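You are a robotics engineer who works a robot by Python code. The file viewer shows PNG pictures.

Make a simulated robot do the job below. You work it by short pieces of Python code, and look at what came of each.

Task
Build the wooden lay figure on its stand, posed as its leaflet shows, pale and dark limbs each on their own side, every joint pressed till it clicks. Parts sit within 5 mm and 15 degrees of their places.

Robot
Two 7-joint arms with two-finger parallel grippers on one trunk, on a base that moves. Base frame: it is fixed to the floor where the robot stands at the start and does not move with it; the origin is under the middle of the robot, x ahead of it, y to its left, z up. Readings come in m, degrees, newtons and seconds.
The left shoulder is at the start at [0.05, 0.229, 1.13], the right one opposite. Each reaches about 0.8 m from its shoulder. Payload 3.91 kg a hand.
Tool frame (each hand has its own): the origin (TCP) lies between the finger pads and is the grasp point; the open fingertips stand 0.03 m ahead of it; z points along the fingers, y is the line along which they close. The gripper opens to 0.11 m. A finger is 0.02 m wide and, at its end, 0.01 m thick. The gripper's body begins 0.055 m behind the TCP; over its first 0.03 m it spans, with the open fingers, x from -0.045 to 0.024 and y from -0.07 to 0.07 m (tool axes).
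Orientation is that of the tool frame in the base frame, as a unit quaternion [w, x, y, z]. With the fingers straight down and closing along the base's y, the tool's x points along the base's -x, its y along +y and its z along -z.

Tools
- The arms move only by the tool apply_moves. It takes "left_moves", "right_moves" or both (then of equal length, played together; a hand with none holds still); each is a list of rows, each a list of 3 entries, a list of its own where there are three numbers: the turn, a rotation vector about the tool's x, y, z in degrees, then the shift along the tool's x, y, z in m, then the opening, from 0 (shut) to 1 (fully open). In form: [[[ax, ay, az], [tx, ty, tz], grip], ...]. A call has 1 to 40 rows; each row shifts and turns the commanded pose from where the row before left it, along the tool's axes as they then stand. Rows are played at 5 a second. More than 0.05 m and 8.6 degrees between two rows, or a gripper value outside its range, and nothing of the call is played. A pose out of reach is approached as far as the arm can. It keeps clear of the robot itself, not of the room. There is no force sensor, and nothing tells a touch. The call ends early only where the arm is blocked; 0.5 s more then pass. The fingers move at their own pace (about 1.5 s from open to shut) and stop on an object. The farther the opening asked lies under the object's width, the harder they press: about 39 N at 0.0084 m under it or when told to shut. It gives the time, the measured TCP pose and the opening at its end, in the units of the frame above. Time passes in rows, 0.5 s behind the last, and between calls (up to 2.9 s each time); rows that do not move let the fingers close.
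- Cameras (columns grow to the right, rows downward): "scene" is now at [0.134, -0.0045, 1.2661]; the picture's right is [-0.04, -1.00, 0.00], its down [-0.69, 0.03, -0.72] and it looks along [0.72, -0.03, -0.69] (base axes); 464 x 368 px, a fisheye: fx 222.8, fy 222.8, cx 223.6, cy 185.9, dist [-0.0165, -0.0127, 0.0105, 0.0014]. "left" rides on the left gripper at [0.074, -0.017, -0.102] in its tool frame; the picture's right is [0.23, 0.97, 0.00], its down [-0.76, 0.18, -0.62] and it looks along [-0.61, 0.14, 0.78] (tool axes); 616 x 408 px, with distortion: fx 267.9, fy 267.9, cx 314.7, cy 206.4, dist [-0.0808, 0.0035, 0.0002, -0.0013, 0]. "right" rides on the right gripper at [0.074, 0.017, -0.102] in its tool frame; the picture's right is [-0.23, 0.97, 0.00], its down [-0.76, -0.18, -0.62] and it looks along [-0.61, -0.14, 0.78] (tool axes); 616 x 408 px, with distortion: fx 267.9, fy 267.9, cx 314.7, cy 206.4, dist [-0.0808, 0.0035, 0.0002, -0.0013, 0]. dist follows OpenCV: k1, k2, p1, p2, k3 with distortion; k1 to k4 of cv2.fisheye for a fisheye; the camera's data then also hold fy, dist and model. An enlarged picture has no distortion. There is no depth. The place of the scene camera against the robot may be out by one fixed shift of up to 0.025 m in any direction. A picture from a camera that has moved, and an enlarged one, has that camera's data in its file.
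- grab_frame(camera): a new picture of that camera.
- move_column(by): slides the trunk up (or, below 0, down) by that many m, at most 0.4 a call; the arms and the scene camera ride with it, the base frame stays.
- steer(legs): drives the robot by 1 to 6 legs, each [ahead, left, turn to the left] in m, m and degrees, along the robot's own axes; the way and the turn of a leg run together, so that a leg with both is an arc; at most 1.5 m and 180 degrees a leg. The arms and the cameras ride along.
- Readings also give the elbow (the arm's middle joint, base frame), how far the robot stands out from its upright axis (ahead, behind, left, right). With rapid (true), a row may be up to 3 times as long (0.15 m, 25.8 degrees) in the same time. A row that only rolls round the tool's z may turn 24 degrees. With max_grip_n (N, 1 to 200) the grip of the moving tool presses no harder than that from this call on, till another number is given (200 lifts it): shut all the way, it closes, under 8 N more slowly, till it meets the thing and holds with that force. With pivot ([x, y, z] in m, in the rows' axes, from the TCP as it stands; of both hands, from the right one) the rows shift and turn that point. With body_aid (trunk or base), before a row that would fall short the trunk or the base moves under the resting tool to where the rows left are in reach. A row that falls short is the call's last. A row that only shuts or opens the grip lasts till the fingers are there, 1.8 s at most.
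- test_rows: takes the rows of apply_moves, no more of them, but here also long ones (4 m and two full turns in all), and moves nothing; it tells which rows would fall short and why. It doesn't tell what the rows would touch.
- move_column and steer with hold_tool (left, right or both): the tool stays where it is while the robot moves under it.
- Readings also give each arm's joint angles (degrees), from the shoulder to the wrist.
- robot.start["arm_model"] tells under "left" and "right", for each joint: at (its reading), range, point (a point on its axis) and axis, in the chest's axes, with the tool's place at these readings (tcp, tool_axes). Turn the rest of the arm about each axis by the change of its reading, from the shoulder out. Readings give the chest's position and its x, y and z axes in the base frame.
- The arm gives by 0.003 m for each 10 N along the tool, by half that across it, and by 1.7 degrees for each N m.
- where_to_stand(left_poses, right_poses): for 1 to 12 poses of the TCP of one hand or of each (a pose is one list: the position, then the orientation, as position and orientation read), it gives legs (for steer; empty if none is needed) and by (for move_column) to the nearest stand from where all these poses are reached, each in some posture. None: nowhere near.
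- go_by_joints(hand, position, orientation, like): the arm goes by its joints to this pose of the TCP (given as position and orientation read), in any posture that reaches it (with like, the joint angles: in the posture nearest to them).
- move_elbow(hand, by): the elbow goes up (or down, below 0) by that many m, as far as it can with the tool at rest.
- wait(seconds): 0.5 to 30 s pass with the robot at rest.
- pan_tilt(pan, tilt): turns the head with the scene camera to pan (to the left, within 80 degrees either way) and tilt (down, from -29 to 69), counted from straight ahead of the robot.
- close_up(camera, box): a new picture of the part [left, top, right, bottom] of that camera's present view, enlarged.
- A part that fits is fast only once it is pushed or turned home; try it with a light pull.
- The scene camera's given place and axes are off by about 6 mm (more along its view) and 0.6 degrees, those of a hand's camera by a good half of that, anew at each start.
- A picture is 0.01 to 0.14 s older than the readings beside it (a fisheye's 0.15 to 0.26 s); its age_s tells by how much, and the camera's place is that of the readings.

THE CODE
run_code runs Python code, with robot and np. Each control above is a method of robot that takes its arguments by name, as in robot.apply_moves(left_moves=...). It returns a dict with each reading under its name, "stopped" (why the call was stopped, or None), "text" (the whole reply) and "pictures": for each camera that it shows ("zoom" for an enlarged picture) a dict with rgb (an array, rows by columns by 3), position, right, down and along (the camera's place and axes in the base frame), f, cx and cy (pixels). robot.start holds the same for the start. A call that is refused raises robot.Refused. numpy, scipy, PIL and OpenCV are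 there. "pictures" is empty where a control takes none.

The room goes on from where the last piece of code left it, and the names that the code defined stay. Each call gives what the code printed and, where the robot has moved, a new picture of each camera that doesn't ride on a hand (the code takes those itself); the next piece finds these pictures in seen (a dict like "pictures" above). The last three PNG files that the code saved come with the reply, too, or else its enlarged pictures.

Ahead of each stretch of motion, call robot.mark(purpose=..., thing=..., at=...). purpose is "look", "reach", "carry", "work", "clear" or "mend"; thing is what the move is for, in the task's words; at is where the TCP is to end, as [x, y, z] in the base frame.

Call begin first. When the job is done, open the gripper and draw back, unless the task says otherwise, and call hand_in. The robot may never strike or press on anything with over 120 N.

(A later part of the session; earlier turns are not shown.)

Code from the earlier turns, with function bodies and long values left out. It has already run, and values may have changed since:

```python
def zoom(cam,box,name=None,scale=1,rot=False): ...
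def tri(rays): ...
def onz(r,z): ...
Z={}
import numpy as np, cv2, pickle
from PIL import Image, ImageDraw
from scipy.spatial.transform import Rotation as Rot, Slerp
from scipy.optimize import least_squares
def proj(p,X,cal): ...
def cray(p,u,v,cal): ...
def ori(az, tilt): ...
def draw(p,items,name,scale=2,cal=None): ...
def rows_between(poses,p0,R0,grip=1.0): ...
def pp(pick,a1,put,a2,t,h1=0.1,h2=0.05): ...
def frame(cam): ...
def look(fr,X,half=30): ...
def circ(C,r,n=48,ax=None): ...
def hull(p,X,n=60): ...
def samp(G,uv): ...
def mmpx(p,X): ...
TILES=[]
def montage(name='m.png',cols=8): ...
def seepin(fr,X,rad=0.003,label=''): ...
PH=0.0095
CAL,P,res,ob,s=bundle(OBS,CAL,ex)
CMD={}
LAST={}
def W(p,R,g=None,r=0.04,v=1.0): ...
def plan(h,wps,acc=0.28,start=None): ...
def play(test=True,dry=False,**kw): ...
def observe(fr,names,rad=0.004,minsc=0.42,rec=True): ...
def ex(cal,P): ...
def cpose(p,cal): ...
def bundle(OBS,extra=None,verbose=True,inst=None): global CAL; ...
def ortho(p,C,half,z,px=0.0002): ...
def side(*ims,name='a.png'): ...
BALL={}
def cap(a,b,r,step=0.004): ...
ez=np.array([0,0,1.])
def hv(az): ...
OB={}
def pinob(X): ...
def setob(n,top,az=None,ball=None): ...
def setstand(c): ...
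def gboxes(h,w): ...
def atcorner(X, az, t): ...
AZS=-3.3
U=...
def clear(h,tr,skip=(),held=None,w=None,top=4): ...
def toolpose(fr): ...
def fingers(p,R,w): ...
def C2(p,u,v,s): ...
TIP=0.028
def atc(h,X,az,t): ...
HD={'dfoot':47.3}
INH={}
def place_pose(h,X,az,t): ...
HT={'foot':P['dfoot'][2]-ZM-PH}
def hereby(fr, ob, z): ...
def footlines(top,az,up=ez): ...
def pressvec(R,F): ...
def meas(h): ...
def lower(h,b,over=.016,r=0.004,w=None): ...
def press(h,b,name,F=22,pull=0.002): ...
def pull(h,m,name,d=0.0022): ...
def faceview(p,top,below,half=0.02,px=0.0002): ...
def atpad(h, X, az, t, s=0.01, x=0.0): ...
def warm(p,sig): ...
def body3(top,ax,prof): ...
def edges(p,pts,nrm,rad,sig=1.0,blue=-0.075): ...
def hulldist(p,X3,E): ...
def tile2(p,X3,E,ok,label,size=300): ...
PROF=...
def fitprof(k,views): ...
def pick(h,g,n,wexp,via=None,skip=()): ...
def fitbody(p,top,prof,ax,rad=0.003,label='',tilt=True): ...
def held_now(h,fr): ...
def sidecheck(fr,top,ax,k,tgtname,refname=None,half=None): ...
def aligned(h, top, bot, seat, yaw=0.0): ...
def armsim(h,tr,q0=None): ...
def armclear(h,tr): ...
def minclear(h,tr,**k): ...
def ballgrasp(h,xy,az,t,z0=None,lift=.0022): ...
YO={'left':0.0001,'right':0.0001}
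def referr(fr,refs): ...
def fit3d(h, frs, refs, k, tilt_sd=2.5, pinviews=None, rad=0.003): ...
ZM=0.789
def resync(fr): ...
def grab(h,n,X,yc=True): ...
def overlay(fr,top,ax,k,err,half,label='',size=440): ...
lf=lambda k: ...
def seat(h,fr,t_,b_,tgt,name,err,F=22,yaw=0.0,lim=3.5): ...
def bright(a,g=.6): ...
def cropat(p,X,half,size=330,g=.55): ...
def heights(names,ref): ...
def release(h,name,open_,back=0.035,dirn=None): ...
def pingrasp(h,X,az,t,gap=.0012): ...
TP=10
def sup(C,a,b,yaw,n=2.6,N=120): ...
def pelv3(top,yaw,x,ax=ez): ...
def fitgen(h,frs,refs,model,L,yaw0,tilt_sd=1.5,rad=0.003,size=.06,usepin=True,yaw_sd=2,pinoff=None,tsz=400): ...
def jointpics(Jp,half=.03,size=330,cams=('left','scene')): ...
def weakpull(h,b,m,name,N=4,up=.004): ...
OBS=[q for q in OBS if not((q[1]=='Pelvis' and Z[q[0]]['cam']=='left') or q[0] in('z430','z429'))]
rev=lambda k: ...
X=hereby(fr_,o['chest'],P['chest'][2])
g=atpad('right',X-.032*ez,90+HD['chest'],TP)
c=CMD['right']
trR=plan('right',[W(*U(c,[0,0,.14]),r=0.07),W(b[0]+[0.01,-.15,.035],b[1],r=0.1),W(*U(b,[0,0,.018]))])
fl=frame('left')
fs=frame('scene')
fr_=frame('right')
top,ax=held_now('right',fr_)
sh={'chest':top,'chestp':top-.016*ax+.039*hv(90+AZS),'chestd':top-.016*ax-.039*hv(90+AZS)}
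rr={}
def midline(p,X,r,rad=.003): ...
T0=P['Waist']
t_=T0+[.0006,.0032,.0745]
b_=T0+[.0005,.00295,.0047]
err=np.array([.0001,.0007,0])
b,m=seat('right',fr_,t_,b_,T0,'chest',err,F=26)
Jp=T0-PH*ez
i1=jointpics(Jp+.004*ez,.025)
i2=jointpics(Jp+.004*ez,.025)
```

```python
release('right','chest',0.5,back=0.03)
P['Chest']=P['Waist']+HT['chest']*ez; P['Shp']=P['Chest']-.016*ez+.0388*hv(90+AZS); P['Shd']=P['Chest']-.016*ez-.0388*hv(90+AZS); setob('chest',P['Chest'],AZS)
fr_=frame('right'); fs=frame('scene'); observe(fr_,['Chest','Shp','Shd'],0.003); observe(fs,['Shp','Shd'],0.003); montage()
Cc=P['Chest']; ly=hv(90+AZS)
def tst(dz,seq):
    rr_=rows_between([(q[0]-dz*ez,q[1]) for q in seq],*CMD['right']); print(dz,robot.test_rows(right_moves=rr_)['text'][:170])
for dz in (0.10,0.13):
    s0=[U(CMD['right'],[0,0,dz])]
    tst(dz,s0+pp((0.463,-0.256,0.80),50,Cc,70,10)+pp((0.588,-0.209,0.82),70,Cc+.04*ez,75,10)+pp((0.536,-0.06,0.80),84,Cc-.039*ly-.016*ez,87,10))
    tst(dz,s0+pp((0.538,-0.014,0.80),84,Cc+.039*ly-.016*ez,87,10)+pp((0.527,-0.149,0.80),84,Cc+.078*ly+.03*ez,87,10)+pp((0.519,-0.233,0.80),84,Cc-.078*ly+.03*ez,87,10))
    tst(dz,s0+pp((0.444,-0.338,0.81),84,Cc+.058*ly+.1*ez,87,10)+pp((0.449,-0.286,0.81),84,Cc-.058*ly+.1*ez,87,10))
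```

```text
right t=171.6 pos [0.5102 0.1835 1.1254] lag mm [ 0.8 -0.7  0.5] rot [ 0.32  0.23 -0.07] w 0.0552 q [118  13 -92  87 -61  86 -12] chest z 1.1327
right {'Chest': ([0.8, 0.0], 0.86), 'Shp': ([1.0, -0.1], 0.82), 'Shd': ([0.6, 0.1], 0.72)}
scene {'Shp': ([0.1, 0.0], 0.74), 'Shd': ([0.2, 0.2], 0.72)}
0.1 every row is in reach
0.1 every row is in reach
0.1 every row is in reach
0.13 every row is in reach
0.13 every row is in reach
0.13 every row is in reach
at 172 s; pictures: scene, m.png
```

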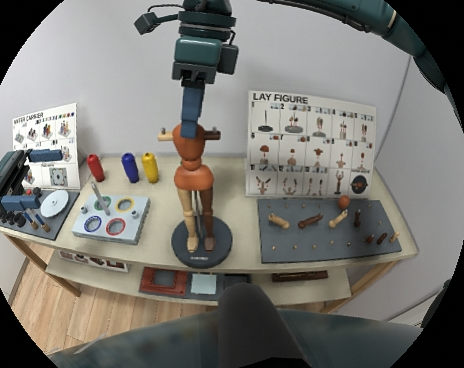

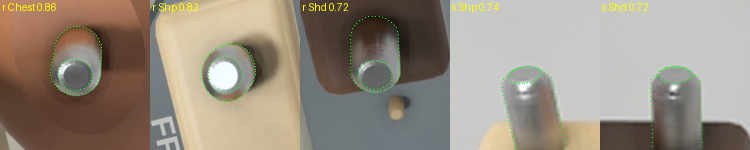

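```python
robot.mark(purpose='clear',thing='chest (raise the trunk for the upper parts)',at=(CMD['right'][0]+.12*ez).tolist())
r=robot.move_column(by=0.12); LAST.clear(); LAST.update(r); print(r['chest position'],r['stopped'])
fl=frame('left'); fs=frame('scene'); fr_=frame('right'); resync(fr_); resync(fl)
observe(fr_,['Chest','Shp','Shd'],0.003); observe(fs,['Chest','Shp','Shd'],0.003); observe(fl,['Chest','Shp'],0.003)
setob('neck',P['neck']); OB['peg_neck']=cap([0.463,-0.2355,ZM],[0.463,-0.2355,ZM+.007],.003); del OB['peg_waist']
for az in (40,60,80):
    g=ballgrasp('right',P['neck'],az,TP,lift=.003); print(az); clear('right',[(g[0]+k*ez,g[1],.032/.11) for k in (0,.02,.04)],skip=['neck'])
a=look(fs,P['neck']-.012*ez,16)
montage(); side(faceview(a,P['neck'],.045,.02,.00012),fl['rgb'])
```

```text
[0.0913, 0.1483, 1.251] None
 resync right [ -0.6   0.9 119.7]
 resync left [ -1.2   1.8 118.6]
right {'Chest': ([-1.1, -0.4], 0.73), 'Shp': ([-0.9, -0.4], 0.8), 'Shd': ([-1.3, -0.2], 0.69)}
scene {'Chest': ([0.1, 0.9], 0.59), 'Shp': ([-0.0, 0.6], 0.62), 'Shd': ([0.1, 0.9], 0.57)}
left {'Chest': ([0.7, 1.6], 0.53), 'Shp': ([0.6, -0.1], 0.81)}
40
  clear: peg_neck-finger -2.2 @0; mat-finger 3.0 @0; dhand-finger2 6.8 @0; dhand-finger 8.7 @0
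60
  clear: mat-finger 3.0 @0; peg_neck-finger 5.0 @0; dhand-finger2 13.6 @0; dhand-finger 15.3 @0
80
  clear: mat-finger 3.0 @0; dhand-finger2 10.0 @0; dhand-finger 11.8 @0; peg_neck-finger 12.0 @0
at 174 s; pictures: scene, m.png, a.png
```

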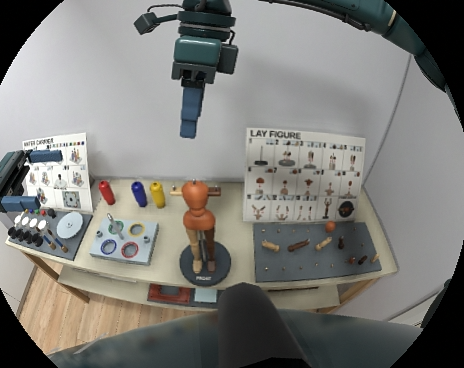

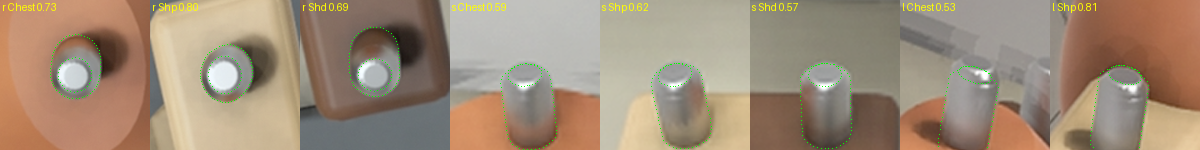

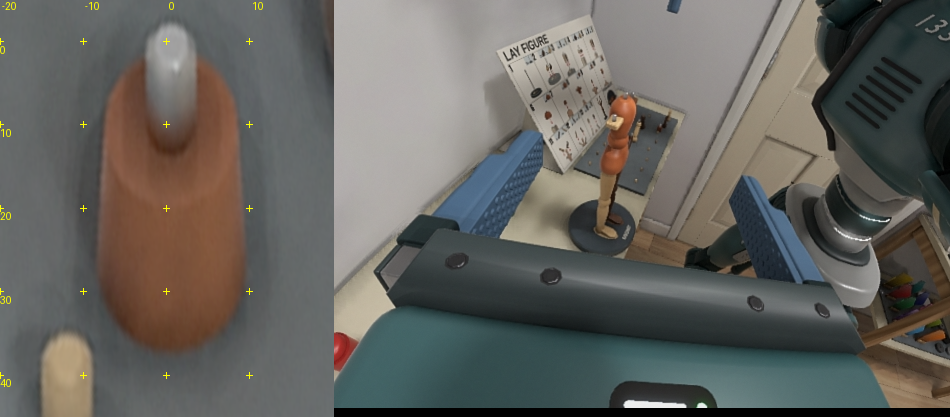

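```python
OBS=[q for q in OBS if not(q[1]=='Chest' and Z[q[0]]['cam']=='left')]
res=bundle(OBS,ex,inst=(0.0005,0.1),verbose=False)
for n in ['Chest','Shp','Shd','neck']: print(n,P[n])
AN=70
g=pingrasp('right',P['neck'],AN,TP); pre=U(g,.045*ez); c=CMD['right']
trR=plan('right',[W(c[0]+[-.015,-.17,-.045],ori(78,TP),r=0.15,g=0.2),W(*U(pre,[0,.035,.07]),r=0.05),W(*pre)])
clear('right',trR); armclear('right',trR); clear('right',[(g[0],g[1],.2)],skip=['neck'])
robot.mark(purpose='reach',thing='neck',at=g[0].tolist())
r=play(right=trR)
fl=frame('left'); fs=frame('scene'); fr_=frame('right')
o=observe(fr_,['neck'],0.004); observe(fr_,['dfore','pfore'],0.005,rec=False); observe(fs,['Chest','Shp','Shd'],0.003); montage()
side(fr_['rgb'])
```

```text
Chest [0.5107 0.1942 1.1073]
Shp [0.5132 0.233  1.0916]
Shd [0.5083 0.1555 1.0916]
neck [ 0.4625 -0.2566  0.8156]
  clear: dhand-finger 25.2 @16; neck-finger 38.7 @16; dfore-finger 43.0 @15; dhand-finger2 46.1 @16
  arm clear: dhand 176 mm @16 end q [  88   79 -122  102  -90   50  -49] elbow [ 0.2191 -0.3811  1.2371]
  clear: dhand-finger 13.6 @0; dhand-finger2 13.7 @0; peg_neck-finger 13.9 @0; mat-finger 18.3 @0
right t=177.4 pos [ 0.4676 -0.2598  0.8826] lag mm [ 5.7 -1.8  1. ] rot [ 0.   -0.25  0.36] w 0.022 q [  86   78 -120  100  -89   50  -50] chest z 1.2521
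right {'neck': ([0.6, 0.9], 0.65)}
right {'dfore': ([0.2, 0.3], 0.76)}
scene {'Chest': ([-0.3, -0.1], 0.63), 'Shp': ([-0.3, 0.0], 0.66), 'Shd': ([-0.2, 0.1], 0.56)}
at 177 s; pictures: scene, m.png, a.png
```

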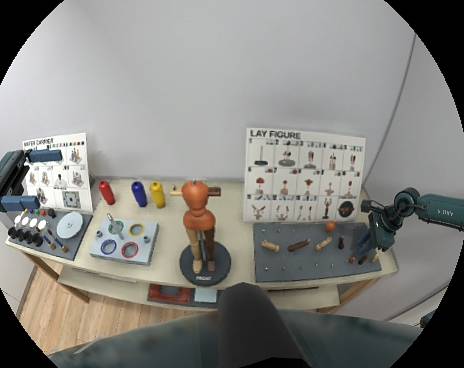

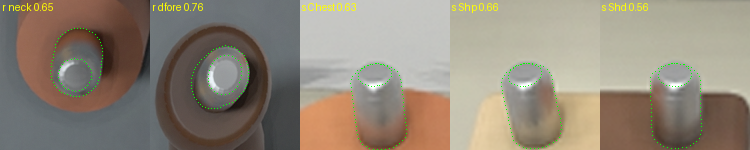

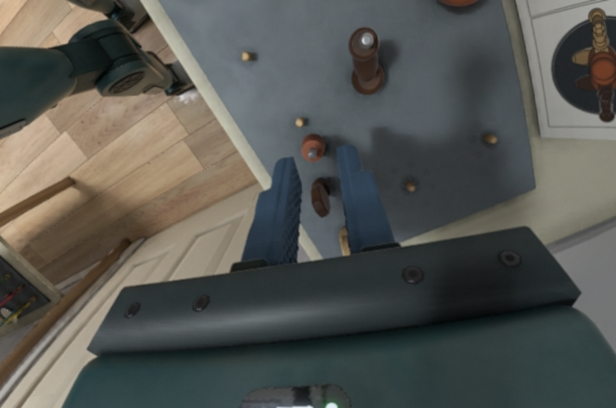

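```python
PROF['neck']=[(.0095,.0078),(.0265,.0090)]; HT['neck']=.017
X=hereby(fr_,o['neck'],P['neck'][2]); resync(fr_)
g=pingrasp('right',X,AN,TP,gap=.0015)
pick('right',g,'neck',.006)
grab('right','neck',X)
b=place_pose('right',P['Chest']+HT['neck']*ez,78,TP); c=CMD['right']
trR=plan('right',[W(*U(c,[0,0,.15]),r=0.08),W(b[0]+[0,-.14,.04],ori(76,TP),r=0.1),W(*U(b,[0.004,0,.02]))])
clear('right',trR,held=INH['right']['held'],w=.005,top=6); armclear('right',trR)
robot.mark(purpose='carry',thing='neck',at=b[0].tolist())
r=play(right=trR)
fl=frame('left'); fs=frame('scene'); fr_=frame('right')
t_,b_,err,ims,yw=fitgen('right',[fr_,fs,fl],[['Shp'],['Shp','Shd'],['Shp']],rev('neck'),.0265,0,tilt_sd=.7,size=.035,usepin=False)
print('top',(t_-P['Chest'])*1000,'bot',(b_-P['Chest'])*1000); montage(); side(*ims)
```

```text
resync right [ 6.  -2.7  0.9]
  clear: dhand-finger 12.6 @4; dhand-finger2 12.7 @4; peg_neck-finger 14.5 @4; mat-finger 18.6 @4
right t=179.5 pos [ 0.4628 -0.2592  0.8382] lag mm [ 0.9 -0.1  1.3] rot [-0.41 -0.24  0.19] w 0.0046 q [  79   74 -121   96  -90   42  -50] chest z 1.2521
 in hand [-2.4  0.1 22.4]
  clear: chest-held 7.5 @17; peg_neck-held 8.0 @0; dhand-finger 12.2 @0; dhand-held 12.3 @0; dhand-finger2 13.9 @0; peg_neck-finger 19.7 @0
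  arm clear: dhand 138 mm @0 end q [110  13 -95  92 -71  78   0] elbow [ 0.4289 -0.1297  1.3552]
right t=183.7 pos [0.5096 0.1953 1.1644] lag mm [-4.7  2.5 -2.4] rot [-0.4  -0.22  0.08] w 0.0046 q [111  12 -97  93 -70  77   1] chest z 1.2519
   right ref err [-0.3  1.9 -0.1] pin None
   scene ref err [-0.   0.2  0. ] pin None
   left ref err [ 0.8  0.4 -0.4] pin None
 fit shift [0.6 0.8 1.3] tilt [-0.2 -0. ] yaw 0.0 cam offs [-0.  -0.  -0.1  0.2  0.   0.2 -0.2 -0.  -0.1]
top [-0.947   3.7261 36.5247] bot [-0.8946  3.5682 10.0252]
at 184 s; pictures: scene, m.png, a.png
```

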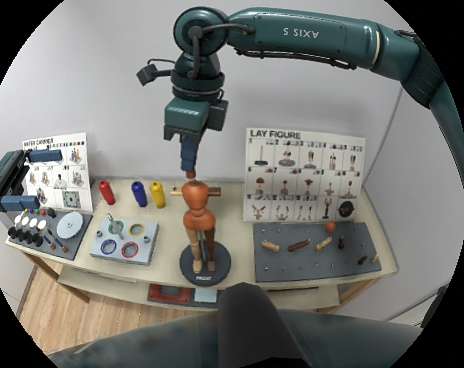

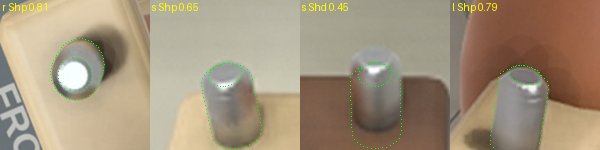

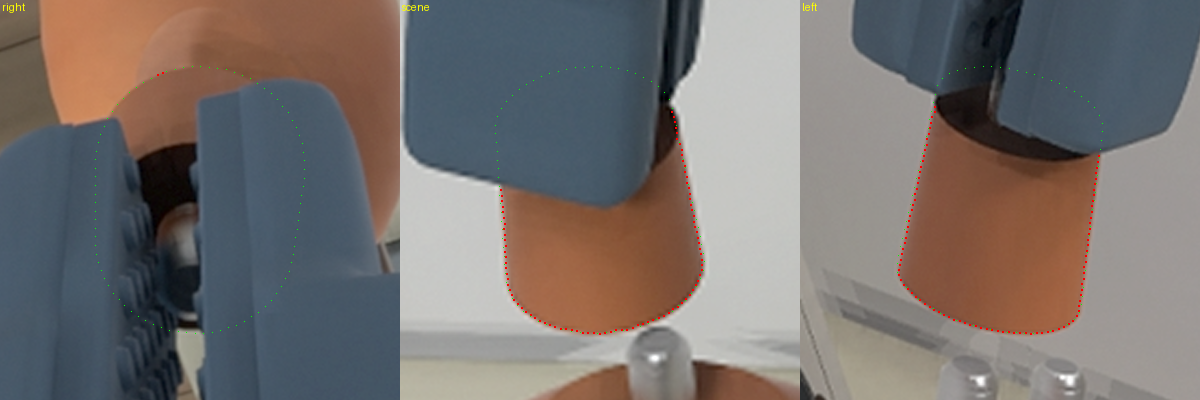

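```python
b,m=seat('right',fr_,t_,b_,P['Chest'],'neck',err,F=24)
Jp=P['Chest']-PH*ez
i1=jointpics(Jp+.008*ez,.02)
weakpull('right',b,m,'neck',up=.003); i2=jointpics(Jp+.008*ez,.02)
side(i1[0],i2[0],i1[1],i2[1])
```

```text
resync [-5.5  3.1 -2.1]
 lean 0.4 deg shift [  0.9  -3.6 -19.5]
  clear: chest-finger 9.9 @4; chest-finger2 39.8 @4; waist-finger 69.3 @4
right t=184.9 pos [0.5116 0.1912 1.1455] lag mm [ 1.8 -0.8 -0.1] rot [ 0.17 -0.13  0.09] w 0.0046 q [109  13 -98  94 -72  75   1] chest z 1.2519
 lowered, off seat mm [ 1.6 -0.4  1.7]
right t=185.9 pos [0.5112 0.1915 1.1456] lag mm [ 1.3 -1.1  7.6] rot [ 0.37 -0.55 -0.03] w 0.0046 q [109  13 -98  94 -72  75   1] chest z 1.2523
 pressed, off seat mm [ 1.1 -0.3  0.9] force ~27 N
right t=187.0 pos [0.5111 0.1908 1.1436] lag mm [ 1.3 -1.2 -2.4] rot [ 0.16 -0.14  0.18] w 0.0057 q [109  13 -98  95 -72  75   1] chest z 1.2524
right t=187.8 pos [0.5105 0.1911 1.1482] lag mm [ 0.7 -0.9 -0.8] rot [ 0.17 -0.13  0.09] w 0.0057 q [109  13 -98  94 -72  76   1] chest z 1.2525
at 188 s; pictures: scene, a.png
```

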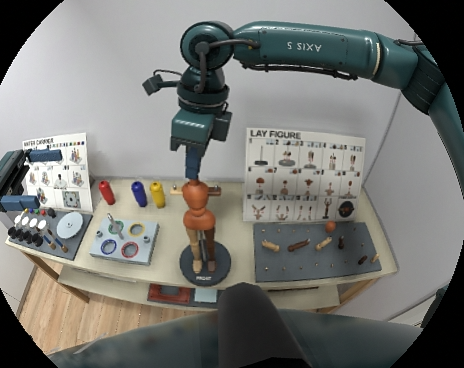

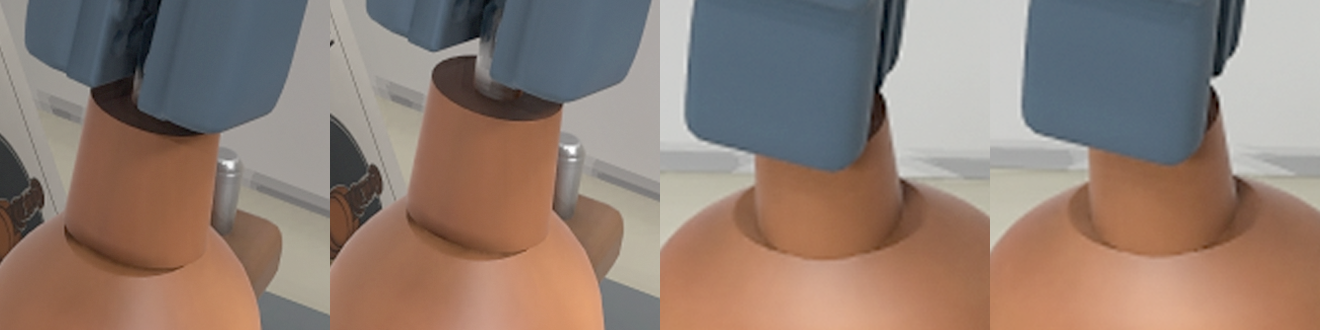

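```python
release('right','neck',0.22,back=0.02)
P['Neck']=P['Chest']+HT['neck']*ez; setob('neck',P['Neck']); del OB['peg_neck']
fr_=frame('right'); observe(fr_,['Neck','Shp'],0.003)
AH=70
hd=np.array([*BALL['head'][:2],ZM+.048])
g=atpad('right',hd-.02*ez,AH,TP); pre=U(g,.055*ez); c=CMD['right']
trR=plan('right',[W(*U(c,[0.005,-.07,.012]),r=0.05),W(pre[0]+[-.012,.06,.09],ori(72,TP),r=0.08,g=0.48),W(*pre)])
clear('right',trR); armclear('right',trR); clear('right',[(g[0],g[1],.48)],skip=['head'])
robot.mark(purpose='reach',thing='head',at=g[0].tolist())
r=play(right=trR)
fl=frame('left'); fs=frame('scene'); fr_=frame('right')
observe(fs,['Neck','Shp'],0.003); observe(fl,['Neck','Shp'],0.003); montage()
a=look(fr_,hd-.02*ez,70); bb=look(fs,hd-.024*ez,16)
side(a['rgb'],faceview(Z['r_m'],hd,.07,.03,.00017),bb['rgb'])
```

```text
right t=189.6 pos [0.5108 0.1871 1.1678] lag mm [ 1.7 -1.5 -0.9] rot [ 0.17 -0.13  0.09] w 0.0245 q [111  14 -96  94 -70  78   0] chest z 1.2525
right {'Neck': ([-0.3, -1.6], 0.84), 'Shp': ([-0.4, -1.5], 0.8)}
  clear: neck-finger 21.4 @0; dfore-finger 27.6 @14; head-finger 29.2 @14; pfore-finger 33.9 @14
  arm clear: leaflet 118 mm @14 end q [  82   57 -111   79  -80   55  -52] elbow [ 0.3248 -0.3285  1.2188]
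  clear: dfore-finger2 15.7 @0; mat-finger 16.4 @0; leaflet-finger 19.2 @0; dfore-finger 21.8 @0
right t=192.9 pos [ 0.595  -0.2131  0.8892] lag mm [ 8.  -1.  -0.5] rot [ 0.   -0.25  0.36] w 0.0525 q [  82   55 -111   77  -79   56  -53] chest z 1.252
scene {'Neck': ([-0.4, 0.4], 0.66), 'Shp': ([-0.5, -0.1], 0.64)}
left {'Neck': ([-0.4, -0.6], 0.71), 'Shp': ([-0.2, -1.3], 0.79)}
at 193 s; pictures: scene, m.png, a.png
```

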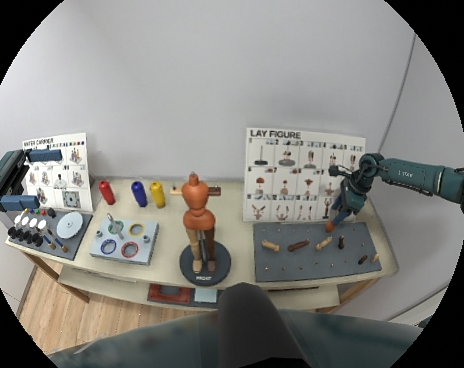

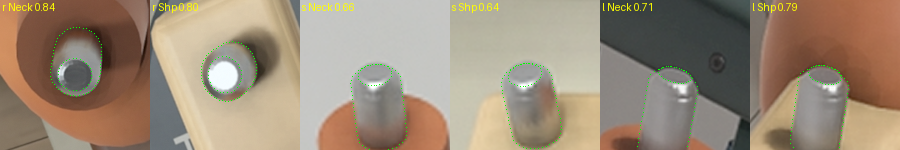

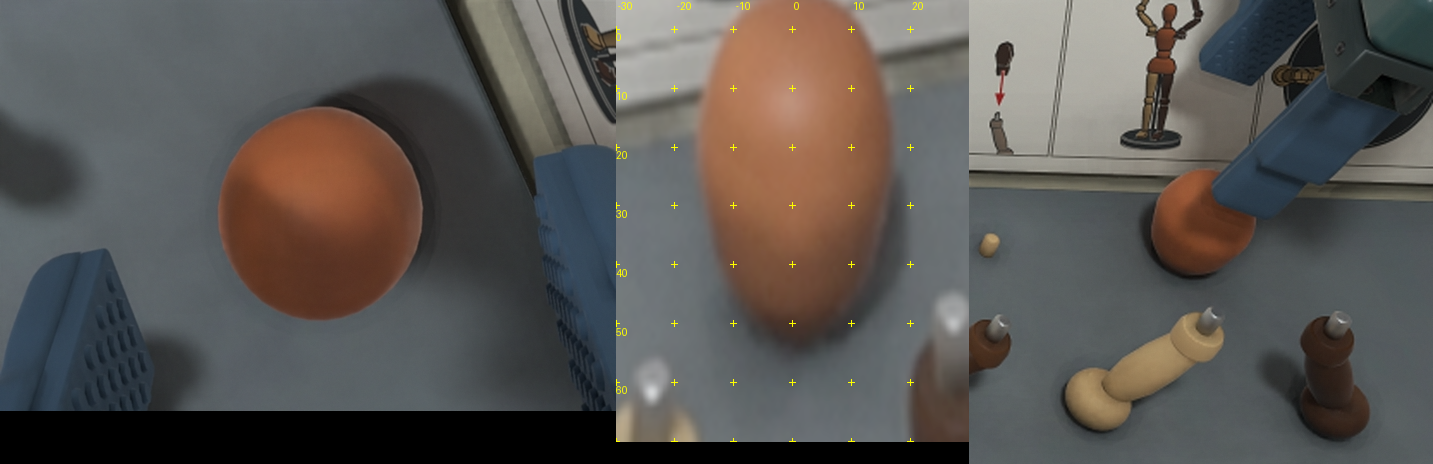

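```python
lh=zoom('left',[10,110,90,165]) if False else None
vs=[a,Z['r_m'],Z['l_m'],bb]
fr_h=np.array([0,.06,.18,.36,.55,.78,1.0]); r0=np.array([.002,.0075,.013,.0162,.0158,.0128,.0085])
def headm(x): 
    H=x[2]; prof=np.c_[fr_h*H,x[3:10]]; return np.array([x[0],x[1],ZM+H]),prof
x=np.r_[BALL['head'][:2],.045,r0,np.zeros(3*len(vs))]
for rr_ in (.005,.003,.0015,.001):
    top,prof=headm(x); D=[]
    for i,p in enumerate(vs):
        s=mmpx(p,top); pts,nrm=hull(p,body3(top+x[10+3*i:13+3*i],ez,prof),100); D.append((p,*edges(p,pts,nrm,rr_/s),s))
    def f(x):
        top,prof=headm(x); return np.concatenate([hulldist(p,body3(top+x[10+3*i:13+3*i],ez,prof),E[ok])*s/.0003 for i,(p,E,ok,s) in enumerate(D)]+[(x[3:10]-r0)/.001,x[10:]/.0002])
    x=least_squares(f,x,x_scale=1e-3,loss='soft_l1').x
top,prof=headm(x); print(top,np.round(prof*1000,1).tolist(),np.round(x[10:]*1000,1))
PROF['head']=[tuple(q) for q in prof]; HT['head']=x[2]; Xh=top+x[10:13]
side(*[tile2(p,body3(top+x[10+3*i:13+3*i],ez,prof),E,ok,'') for i,(p,E,ok,s) in enumerate(D)])
```

```text
[ 0.5897 -0.2104  0.8376] [[0.0, 2.0], [2.9, 7.7], [8.8, 13.7], [17.5, 16.6], [26.7, 16.1], [37.9, 13.5], [48.6, 7.4]] [-0.1 -0.1  1.1  0.2  0.2 -0.1  0.1  0.3 -0.1 -0.2 -1.   0.1]
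at 193 s; pictures: a.png
```

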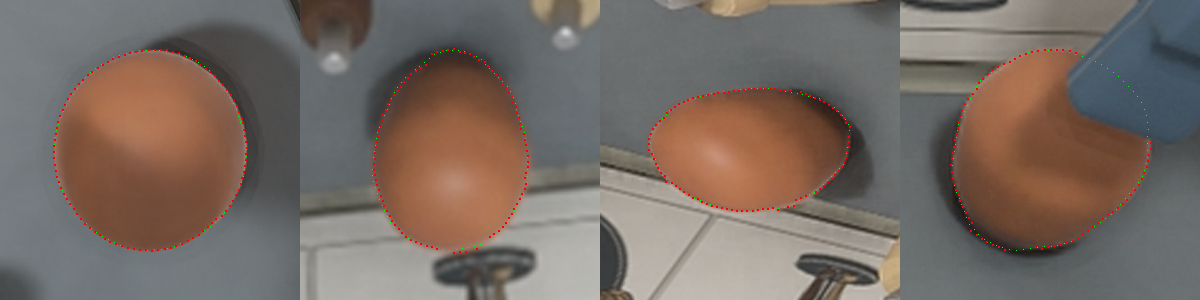

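```python
X=np.array([Xh[0],Xh[1]-.0002,top[2]]); resync(fr_); setob('head',X)
g=atpad('right',X-.021*ez,AH,TP)
pick('right',g,'head',.0332)
grab('right','head',X)
b=place_pose('right',P['Neck']+(HT['head']-PH)*ez,78,TP); c=CMD['right']
trR=plan('right',[W(*U(c,[0,0,.16]),r=0.09),W(b[0]+[0.012,-.14,.04],ori(76,TP),r=0.1),W(*U(b,[0.007,-.002,.021]))])
clear('right',trR,held=INH['right']['held'],w=.032,top=6); armclear('right',trR)
robot.mark(purpose='carry',thing='head',at=b[0].tolist())
r=play(right=trR)
fl=frame('left'); fs=frame('scene'); fr_=frame('right')
t_,b_,err,ims,yw=fitgen('right',[fr_,fs,fl],[['Shp'],['Shp'],['Shp']],rev('head'),HT['head'],0,tilt_sd=1.2,size=.045,usepin=False)
print('top',(t_-P['Neck'])*1000,'bot',(b_-P['Neck'])*1000); montage(); side(*ims)
```

```text
resync right [ 6.4  0.7 -0. ]
  clear: mat-finger 16.0 @4; dfore-finger2 17.0 @4; leaflet-finger 17.8 @4; dfore-finger 23.0 @4
right t=194.9 pos [ 0.588  -0.2155  0.8351] lag mm [-0.5 -1.8  0.8] rot [ 0.01 -0.23  0.2 ] w 0.0322 q [  74   52 -110   71  -79   50  -56] chest z 1.252
 in hand [ 3.6  0.1 -2.3]
  clear: neck-held 11.9 @17; mat-finger 21.8 @0; dfore-finger2 27.0 @0; chest-held 28.3 @17; leaflet-finger 29.0 @0; neck-finger 30.2 @17
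  arm clear: leaflet 96 mm @0 end q [112  13 -95  92 -69  79  -1] elbow [ 0.4263 -0.1318  1.3647]
right t=199.0 pos [0.5133 0.1891 1.1802] lag mm [-3.7 -0.1 -1.4] rot [ 0.01 -0.2   0.25] w 0.0322 q [112  13 -96  93 -69  79   0] chest z 1.2537
   right ref err [-0.1 -0.2  0. ] pin None
   scene ref err [-0.   0.1 -0. ] pin None
   left ref err [ 0.4 -0.6  1.2] pin None
 fit shift [ 0.7  0.5 -0.6] tilt [0.5 0.7] yaw 0.0 cam offs [-0.1  0.1 -0.   0.  -0.1  0.   0.1  0.  -0.1]
top [ 3.6251 -2.5894 59.349 ] bot [ 3.2835 -3.1373 10.7414]
at 199 s; pictures: scene, m.png, a.png
```

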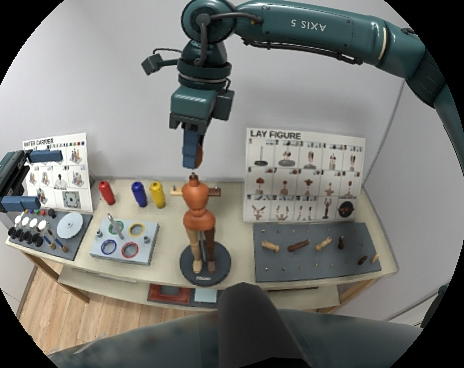

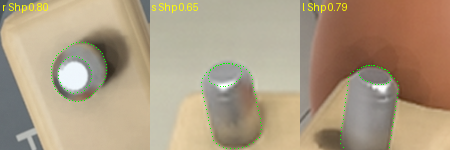

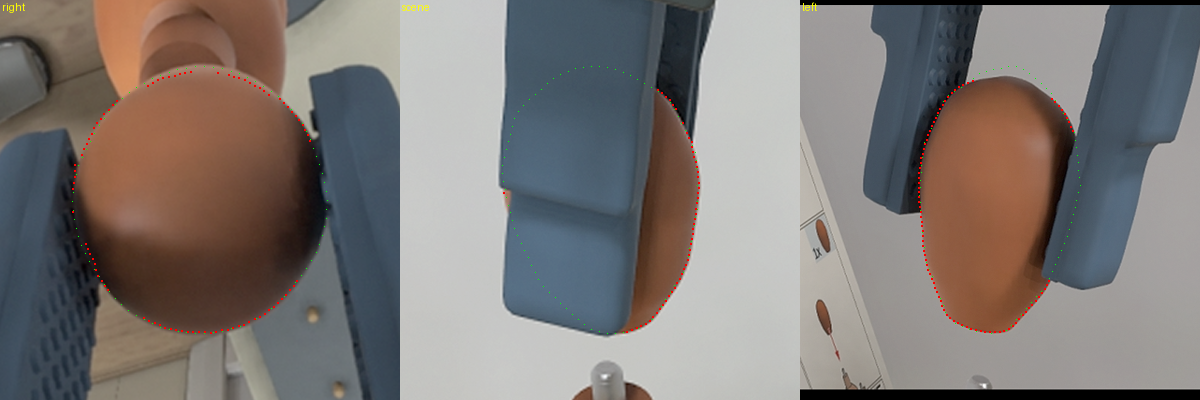

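```python
b,m=seat('right',fr_,t_,b_,P['Neck'],'head',err,F=24)
Jp=P['Neck']-PH*ez
i1=jointpics(Jp+.004*ez,.02)
weakpull('right',b,m,'head',up=.003); i2=jointpics(Jp+.004*ez,.02)
side(i1[0],i2[0],i1[1],i2[1])
```

```text
resync [-3.9 -1.2 -0.8]
 lean 0.8 deg shift [ -3.3   3.1 -20.2]
  clear: neck-finger 16.7 @4; chest-finger 29.3 @4; neck-finger2 41.6 @4
right t=200.2 pos [0.5105 0.1911 1.1604] lag mm [ 1.   0.5 -0.6] rot [-0.3  -0.18  0.23] w 0.0322 q [111  14 -97  95 -71  76   1] chest z 1.2537
 lowered, off seat mm [0.6 0.2 0.8]
right t=201.3 pos [0.5103 0.1915 1.1573] lag mm [0.6 0.2 3.8] rot [-0.37 -0.08  0.07] w 0.0322 q [110  13 -97  95 -71  76   1] chest z 1.2524
 pressed, off seat mm [ 0.5  0.5 -2.8] force ~14 N
right t=202.2 pos [0.5108 0.1914 1.1571] lag mm [ 1.3  0.8 -0.6] rot [ 0.11 -0.13  0.08] w 0.0332 q [110  14 -97  95 -71  76   1] chest z 1.2536
right t=203.2 pos [0.51   0.1906 1.1596] lag mm [ 0.5 -0.  -1.1] rot [-0.03  0.05  0.09] w 0.0332 q [110  14 -97  95 -71  76   1] chest z 1.2537
at 203 s; pictures: scene, a.png
```

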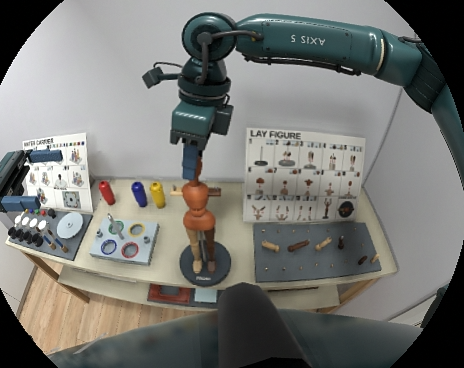

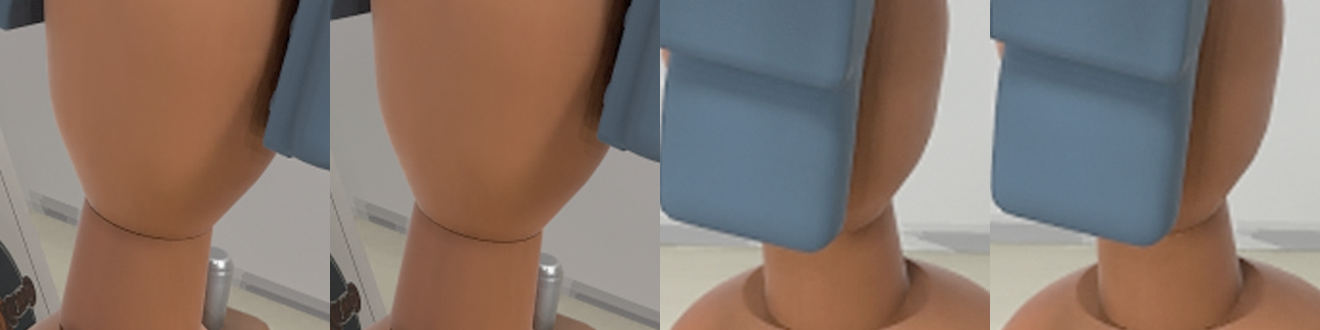

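```python
release('right','head',0.44,back=0.04)
Hd=P['Neck']+(HT['head']-PH-.001)*ez; setob('head',Hd)
i3=jointpics(Jp+.004*ez,.02,300)
PROF['ball']=[(0,.0066),(.002,.0088),(.0055,.0102),(.009,.0106),(.0125,.0102),(.016,.0088),(.018,.0066)]
def fitball(views,c0,prof,scale=True,ax=ez,rad=.003):
    # c0: centre of the ball's foot; returns the fitted foot centre
    prof=np.array(prof); L=prof[-1][0]; x=np.r_[c0[:2],1.0]
    M=lambda x:body3(np.array([x[0],x[1],c0[2]])+L*ax,ax,prof*[1,x[2]])
    for rr_ in (rad,rad/2,.0008):
        D=[]
        for p in views: s=mmpx(p,c0); pts,nrm=hull(p,M(x),80); D.append((p,*edges(p,pts,nrm,rr_/s),s))
        f=lambda x:np.concatenate([hulldist(p,M(x),E[ok])*s/.0002 for p,E,ok,s in D if ok.sum()>2]+[[(x[2]-1)/(.05 if scale else .001)]])
        x=least_squares(f,x,x_scale=[1e-3,1e-3,.1],loss='cauchy').x
    return np.array([x[0],x[1],c0[2]]),x[2],[tile2(p,M(x),E,ok,'',200) for p,E,ok,s in D]
FOOT={}; ims=[]
for n,vs in (('dup',['r_m','l_m']),('pup',['r_m','s_m']),('pfore',['r_m','l_m']),('dfore',['r_m','s_m'])):
    c_,sc,im_=fitball([Z[k] for k in vs],np.array([*BALL[n][:2],ZM]),PROF['ball']); FOOT[n]=c_; ims+=im_[:1]
    T_=tri([cray(Z[q[0]],q[2],q[3],CAL) for q in OBS if q[1]==n and Z[q[0]]['ep']==0])[0]; d=T_-c_
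    print(n,c_,round(sc,3),'pin',T_,'out %.1f up %.1f az %.1f'%(np.hypot(*d[:2])*1000,d[2]*1000,np.degrees(np.arctan2(d[1],d[0]))))
side(*i3,*ims[:3])
```

```text
right t=205.2 pos [0.5106 0.1834 1.1997] lag mm [ 2.8  0.  -0.3] rot [-0.03  0.05  0.09] w 0.0486 q [114  15 -95  93 -66  79  -1] chest z 1.2547
dup [ 0.5346 -0.0614  0.789 ] 0.969 pin [ 0.5308 -0.0995  0.8497] out 38.3 up 60.7 az -95.7
pup [ 0.5401 -0.0154  0.789 ] 0.973 pin [0.5415 0.0232 0.8499] out 38.6 up 60.9 az 87.9
pfore [ 0.5268 -0.1504  0.789 ] 1.02 pin [ 0.5251 -0.1701  0.8568] out 19.8 up 67.8 az -94.8
dfore [ 0.521  -0.2347  0.789 ] 0.993 pin [ 0.5156 -0.2119  0.8629] out 23.4 up 73.9 az 103.3
at 205 s; pictures: scene, a.png
```

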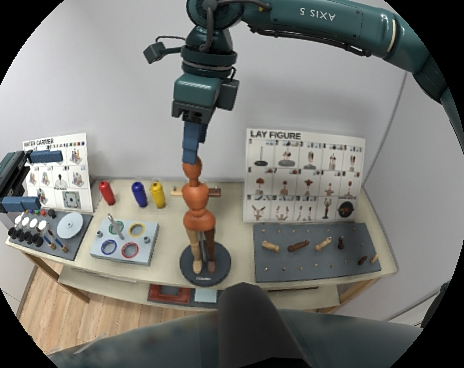

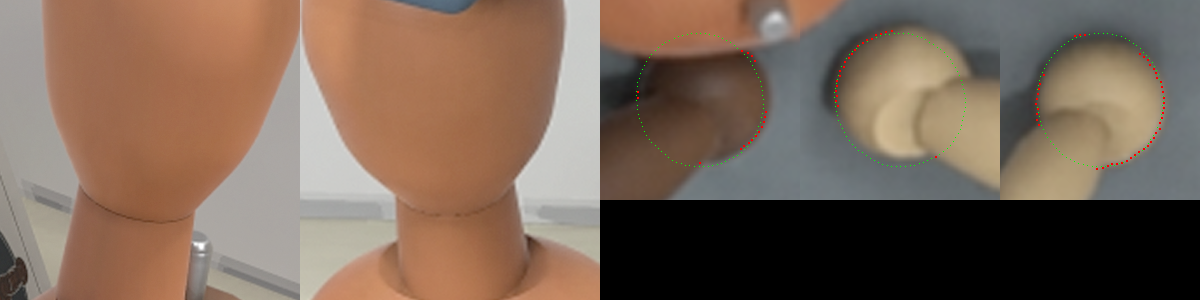

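```python
NOM={'up':(.0384,.0608),'fore':(.0198,.0678)}
fs=frame('scene')
P['dup']=FOOT['dup']+.0425*hv(-95.7)+.058*ez; P['pup']=FOOT['pup']+.0425*hv(87.9)+.058*ez
observe(fs,['dup','pup'],0.004,rec=False); TILES.clear()
for n in ('dup','pup'): setob(n,P[n],ball=FOOT[n]+.009*ez)
def ballgrasp(h,xy,az,t,z0=None,lift=.003):
    # pad's middle line passes 6.5 mm behind the tip through the ball's centre
    R=ori(az,t); C=np.array([xy[0],xy[1],(ZM if z0 is None else z0)+.009]); x=-0.003*np.sin(np.radians(t))/np.sin(np.radians(15))*0.8
    s=(.009-lift-(0.01-abs(x))*abs(np.sin(np.radians(t))))/np.cos(np.radians(t)); return C-R@np.array([x,YO[h],TIP-s]),R
g=ballgrasp('right',FOOT['dup'],84.3,14,lift=.0025); pre=U(g,.045*ez); c=CMD['right']
trR=plan('right',[W(*U(c,[0.003,-.075,.008]),r=0.05),W(*U(pre,[-.006,.02,.09]),r=0.07,g=0.30),W(*U(pre,[-.006,0,0]))])
clear('right',trR,top=6); armclear('right',trR); clear('right',[(g[0],g[1],.30)],skip=['dup']); print(g[1].T@(FOOT['dup']+.009*ez-g[0]))
robot.mark(purpose='reach',thing='dark upper arm',at=g[0].tolist())
r=play(right=trR)
fl=frame('left'); fs=frame('scene'); fr_=frame('right')
o=observe(fr_,['dup','pup'],0.005,rec=False); os_=observe(fs,['dup','pup'],0.004,rec=False); observe(fs,['Shd','Shp'],0.003); montage()
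a=look(fr_,FOOT['dup']+.009*ez,50)
c_,sc,im_=fitball([a],FOOT['dup'],PROF['ball'],scale=False); print(c_,sc)
side(fr_['rgb'],im_[0].resize((400,400)))
```

```text
scene {'dup': ([0.7, -0.6], 0.57), 'pup': ([0.9, 0.2], 0.61)}
  clear: dup-finger 19.0 @13; head-finger 20.2 @0; dup-finger2 34.1 @13; pup-finger 45.1 @13; head-finger2 46.6 @0; mat-finger 47.5 @13
  arm clear: pfore 149 mm @13 end q [  80   49 -115   97  -92   47  -37] elbow [ 0.354  -0.3019  1.2087]
  clear: mat-finger 2.5 @0; pup-finger 26.0 @0; mat-finger2 31.6 @0; pup-finger2 40.6 @0
[-0.0022  0.0001  0.0232]
right t=208.5 pos [ 0.5294 -0.0653  0.8672] lag mm [ 1.3 -0.5  1.1] rot [-0.26 -0.18 -0.04] w 0.0337 q [  78   49 -113   97  -93   49  -38] chest z 1.2553
right {'dup': ([1.2, 0.9], 0.7)}
scene {'pup': ([0.8, 0.2], 0.62)}
scene {'Shd': ([-0.1, 0.0], 0.57), 'Shp': ([-0.3, 0.0], 0.67)}
[ 0.5338 -0.0626  0.789 ] 0.9999831267481366
at 208 s; pictures: scene, m.png, a.png
```

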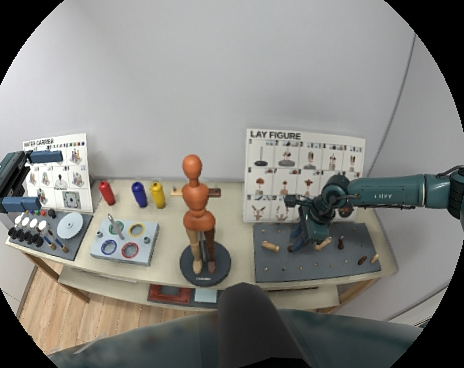

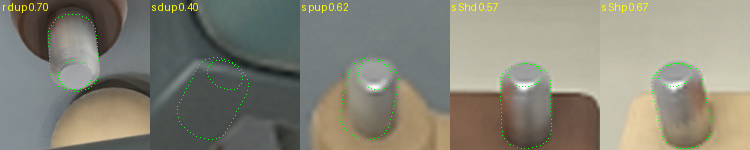

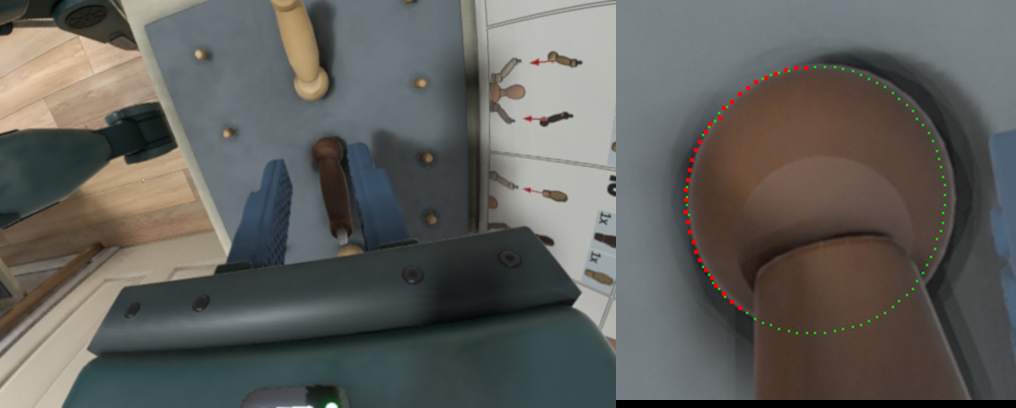

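```python
edges.__defaults__=(1.0,-0.13)
c_,sc,im_=fitball([a],FOOT['dup'],PROF['ball'],scale=True); print(c_,sc)
PROF['ballU']=[(d,r_*sc) for d,r_ in PROF['ball']]
Xpin=onz(cray(o['dup'][0],*o['dup'][1],CAL),ZM+.058); azd=np.degrees(np.arctan2(*(Xpin-c_)[1::-1])); print('arm heading',azd,np.hypot(*(Xpin-c_)[:2]))
resync(fr_)
g=ballgrasp('right',c_,azd+180,14,lift=.0025)
pick('right',g,'dup',.022)
grab('right','dup',c_+.009*ez)
SAG=4.0
b=place_pose('right',P['Shd']+(.009-PH)*ez,90+AZS,14-SAG); c=CMD['right']
trR=plan('right',[W(*U(c,[0,0,.14]),r=0.08),W(b[0]+[0.008,-.09,.04],b[1],r=0.07),W(*U(b,[0.004,-.005,.021]))])
clear('right',trR,held=INH['right']['held'],w=.021,top=6); armclear('right',trR)
robot.mark(purpose='carry',thing='dark upper arm',at=b[0].tolist())
r=play(right=trR)
fl=frame('left'); fs=frame('scene'); fr_=frame('right')
side(fr_['rgb'],*jointpics(P['Shd']+.035*ez-.015*ly,.05,400))
```

```text
[ 0.5338 -0.0626  0.789 ] 0.9987332329769854
arm heading -93.55314327755028 0.042598580349141504
 resync right [ 1.1 -1.6  1.3]
  clear: mat-finger 2.5 @4; pup-finger 26.1 @4; mat-finger2 31.6 @4; pup-finger2 40.8 @4
right t=210.5 pos [ 0.5352 -0.0645  0.821 ] lag mm [ 1.7  1.5 -0.1] rot [-0.02 -0.06  0.03] w 0.0192 q [  74   45 -114   89  -91   44  -43] chest z 1.252
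 in hand [-2.3  0.1 23.3]
  clear: mat-finger 8.2 @0; chest-held 11.1 @13; head-finger 16.7 @13; head-held 18.1 @13; chest-finger 18.1 @13; head-finger2 18.5 @13
  arm clear: pfore 111 mm @0 end q [108  21 -98 100 -72  76 -10] elbow [ 0.4233 -0.1716  1.3405]
right t=213.8 pos [0.5124 0.1499 1.1352] lag mm [ 0.3  1.3 -0.2] rot [ 0.15  0.06 -0.27] w 0.0192 q [108  20 -98  99 -72  76 -10] chest z 1.2525
at 214 s; pictures: scene, a.png
```

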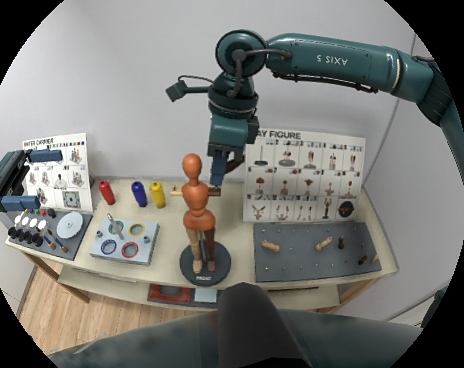

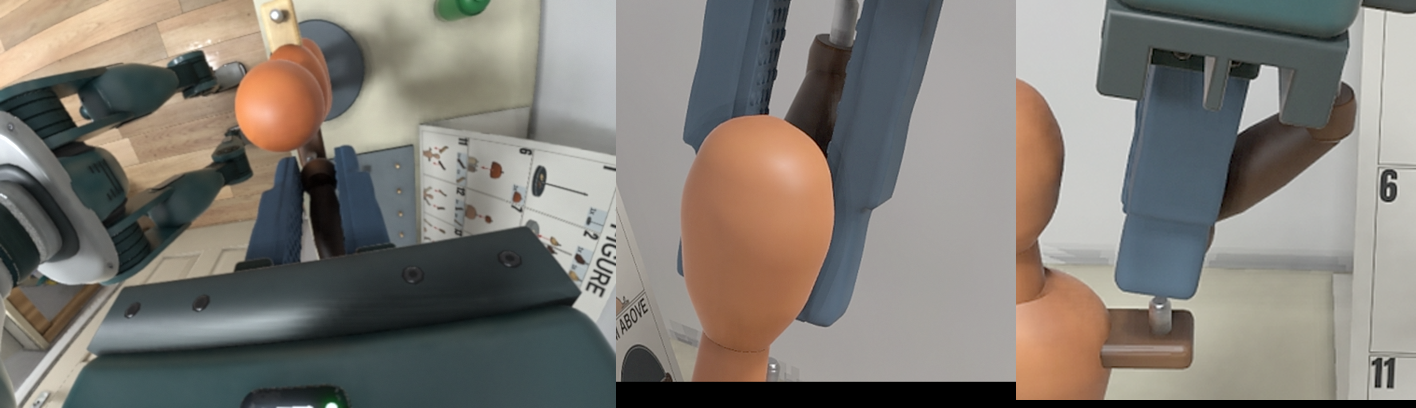

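```python
def armpose(h,fr,k,azarm):
    C,_=held_now(h,fr); return C
C,_=held_now('right',fr_); eR=referr(fr_,['Shp']); eL=referr(fl,['Shp']); eS=referr(fs,['Shp','Shd']); print('errs',eR*1000,eL*1000,eS*1000)
a=look(fr_,C,60)
cf,sc,im_=fitball([a],C-.009*ez,[(d,r_*1.03) for d,r_ in PROF['ball']],scale=False,rad=.002); print('ball vs predicted',(cf-C+.009*ez)*1000,'vs tgt',(cf-eR-P['Shd'])*1000)
E0=C-eR+NOM['up'][0]*hv(AZS-90)+(NOM['up'][1]-.009)*ez
q=seepin(fl,E0+eL,0.005,'elbow'); print('left elbow shift',q[3]*1000,q[2]); 
ro,rd=cray(q[0],*q[1],CAL); ro=ro-eL; Cc=cf+.009*ez-eR; Rr=np.hypot(NOM['up'][0],NOM['up'][1]-.009)
tt=(Cc-ro)@rd; tt=tt+np.sqrt(Rr**2-np.sum((ro+tt*rd-Cc)**2)); El=ro+tt*rd; d=El-Cc
print('elbow rel',d*1000,'lean out %.1f'%(np.degrees(np.arctan2(np.hypot(*d[:2]),d[2])-np.arctan2(NOM['up'][0],NOM['up'][1]-.009))),'heading',np.degrees(np.arctan2(d[1],d[0])))
montage()
ps=look(fs,Cc+.02*ez-.015*ly,30)
knob=lambda E_:[(circ(E_-PH*ez,.0068),'lime'),(circ(E_-(PH+.008)*ez,.0075),'lime'),(E_,'red')]
side(draw(a,[(circ(C,.011),'lime'),(P['Shd']+eR,'red')],None,1),im_[0].resize((300,300)),draw(ps,knob(El+eS),None,1))
```

```text
errs [ 0.8041  0.0795 -0.0834] [ 0.4914  0.3998 -0.4854] [0.058  0.0527 0.0916]
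ball vs predicted [ 0.3216 -1.3601  0.    ] vs tgt [ 5.235  -4.8777 12.7571]
left elbow shift [-1.901   0.1216] 0.6546109833903719
elbow rel [ -0.1423 -40.4241  50.2361] lean out 2.3 heading -90.2016521854627
at 214 s; pictures: m.png, a.png
```

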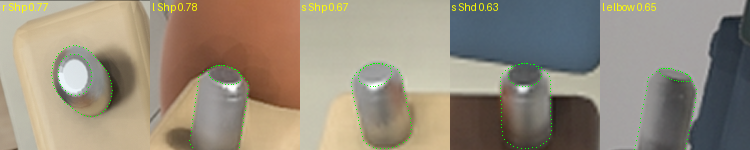

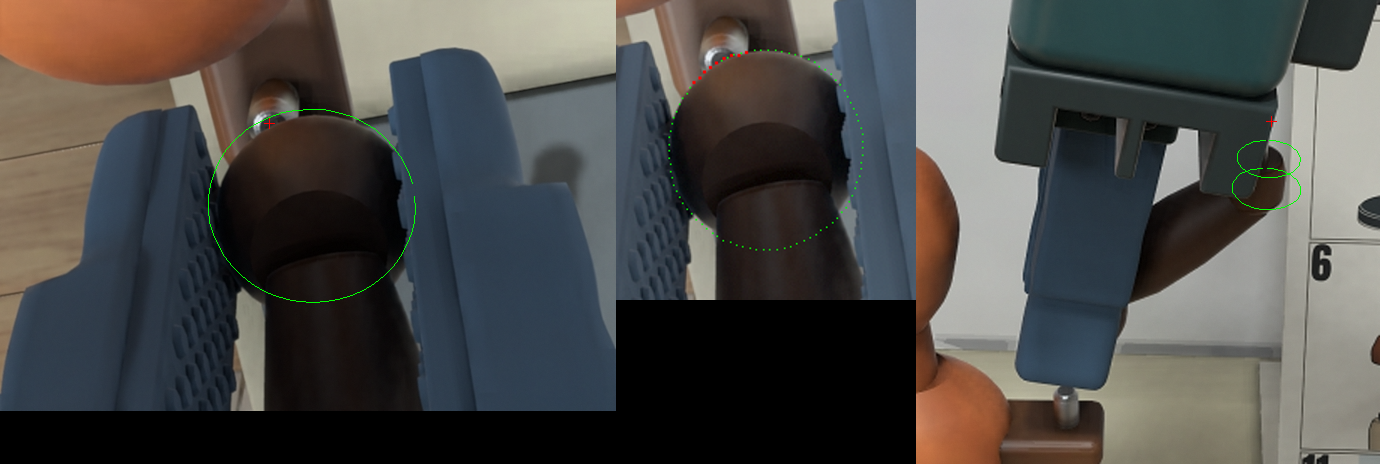

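```python
Cc=C-eR+[0,-.0005,0]
pl=look(fl,El-.008*ez,26)
El2=El+(.003*ly)+[0,0,.0005]
ro,rd=cray(q[0],*q[1],CAL); El2=ro+rd*((El2+eL-ro)@rd)
def axlines(X,roll):
    a_=Rot.from_rotvec(np.radians(roll)*ly).apply(ez); return [(np.array([X+s*.003*hv(0)-.001*a_,X+s*.003*hv(0)-.018*a_]),'lime' if roll==0 else 'red') for s in (1,-1)]
def drawcrop(p,items,X,half,size=440,g=.5):
    c=proj(p,X,CAL); k_=size/(2*half/mmpx(p,X)); im=Image.fromarray(cropat(p,X,half,size,g)); d=ImageDraw.Draw(im)
    for Y,col in items:
        uv=(proj(p,np.atleast_2d(Y),CAL)-c)*k_+size/2
        if len(uv)==1: u,v=uv[0]; d.line([u-4,v,u+4,v],fill=col); d.line([u,v-4,u,v+4],fill=col)
        elif len(uv)<8: d.line([tuple(w) for w in uv],fill=col)
        else:
            for u,v in uv: d.rectangle([u-.4,v-.4,u+.4,v+.4],fill=col)
    return im
a0=Z[[k for k in Z if k[0]=='z' and Z[k]['cam']=='right' and abs(Z[k]['position'][1]+0.02)<0.03 and Z[k]['position'][2]<1.0][-1]]
side(drawcrop(pl,axlines(El2,0)+axlines(El2,3.5),El2-.008*ez,.014),drawcrop(a,[(circ(Cc+eR,.0107),'lime'),(circ(Cc+eR+.009*ez,.0066),'lime')],Cc+eR,.016),drawcrop(a0,[(circ(c_+.009*ez,.0107),'lime'),(circ(c_+.018*ez,.0066),'lime')],c_+.009*ez,.016))
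```

```text
at 214 s; pictures: a.png
```

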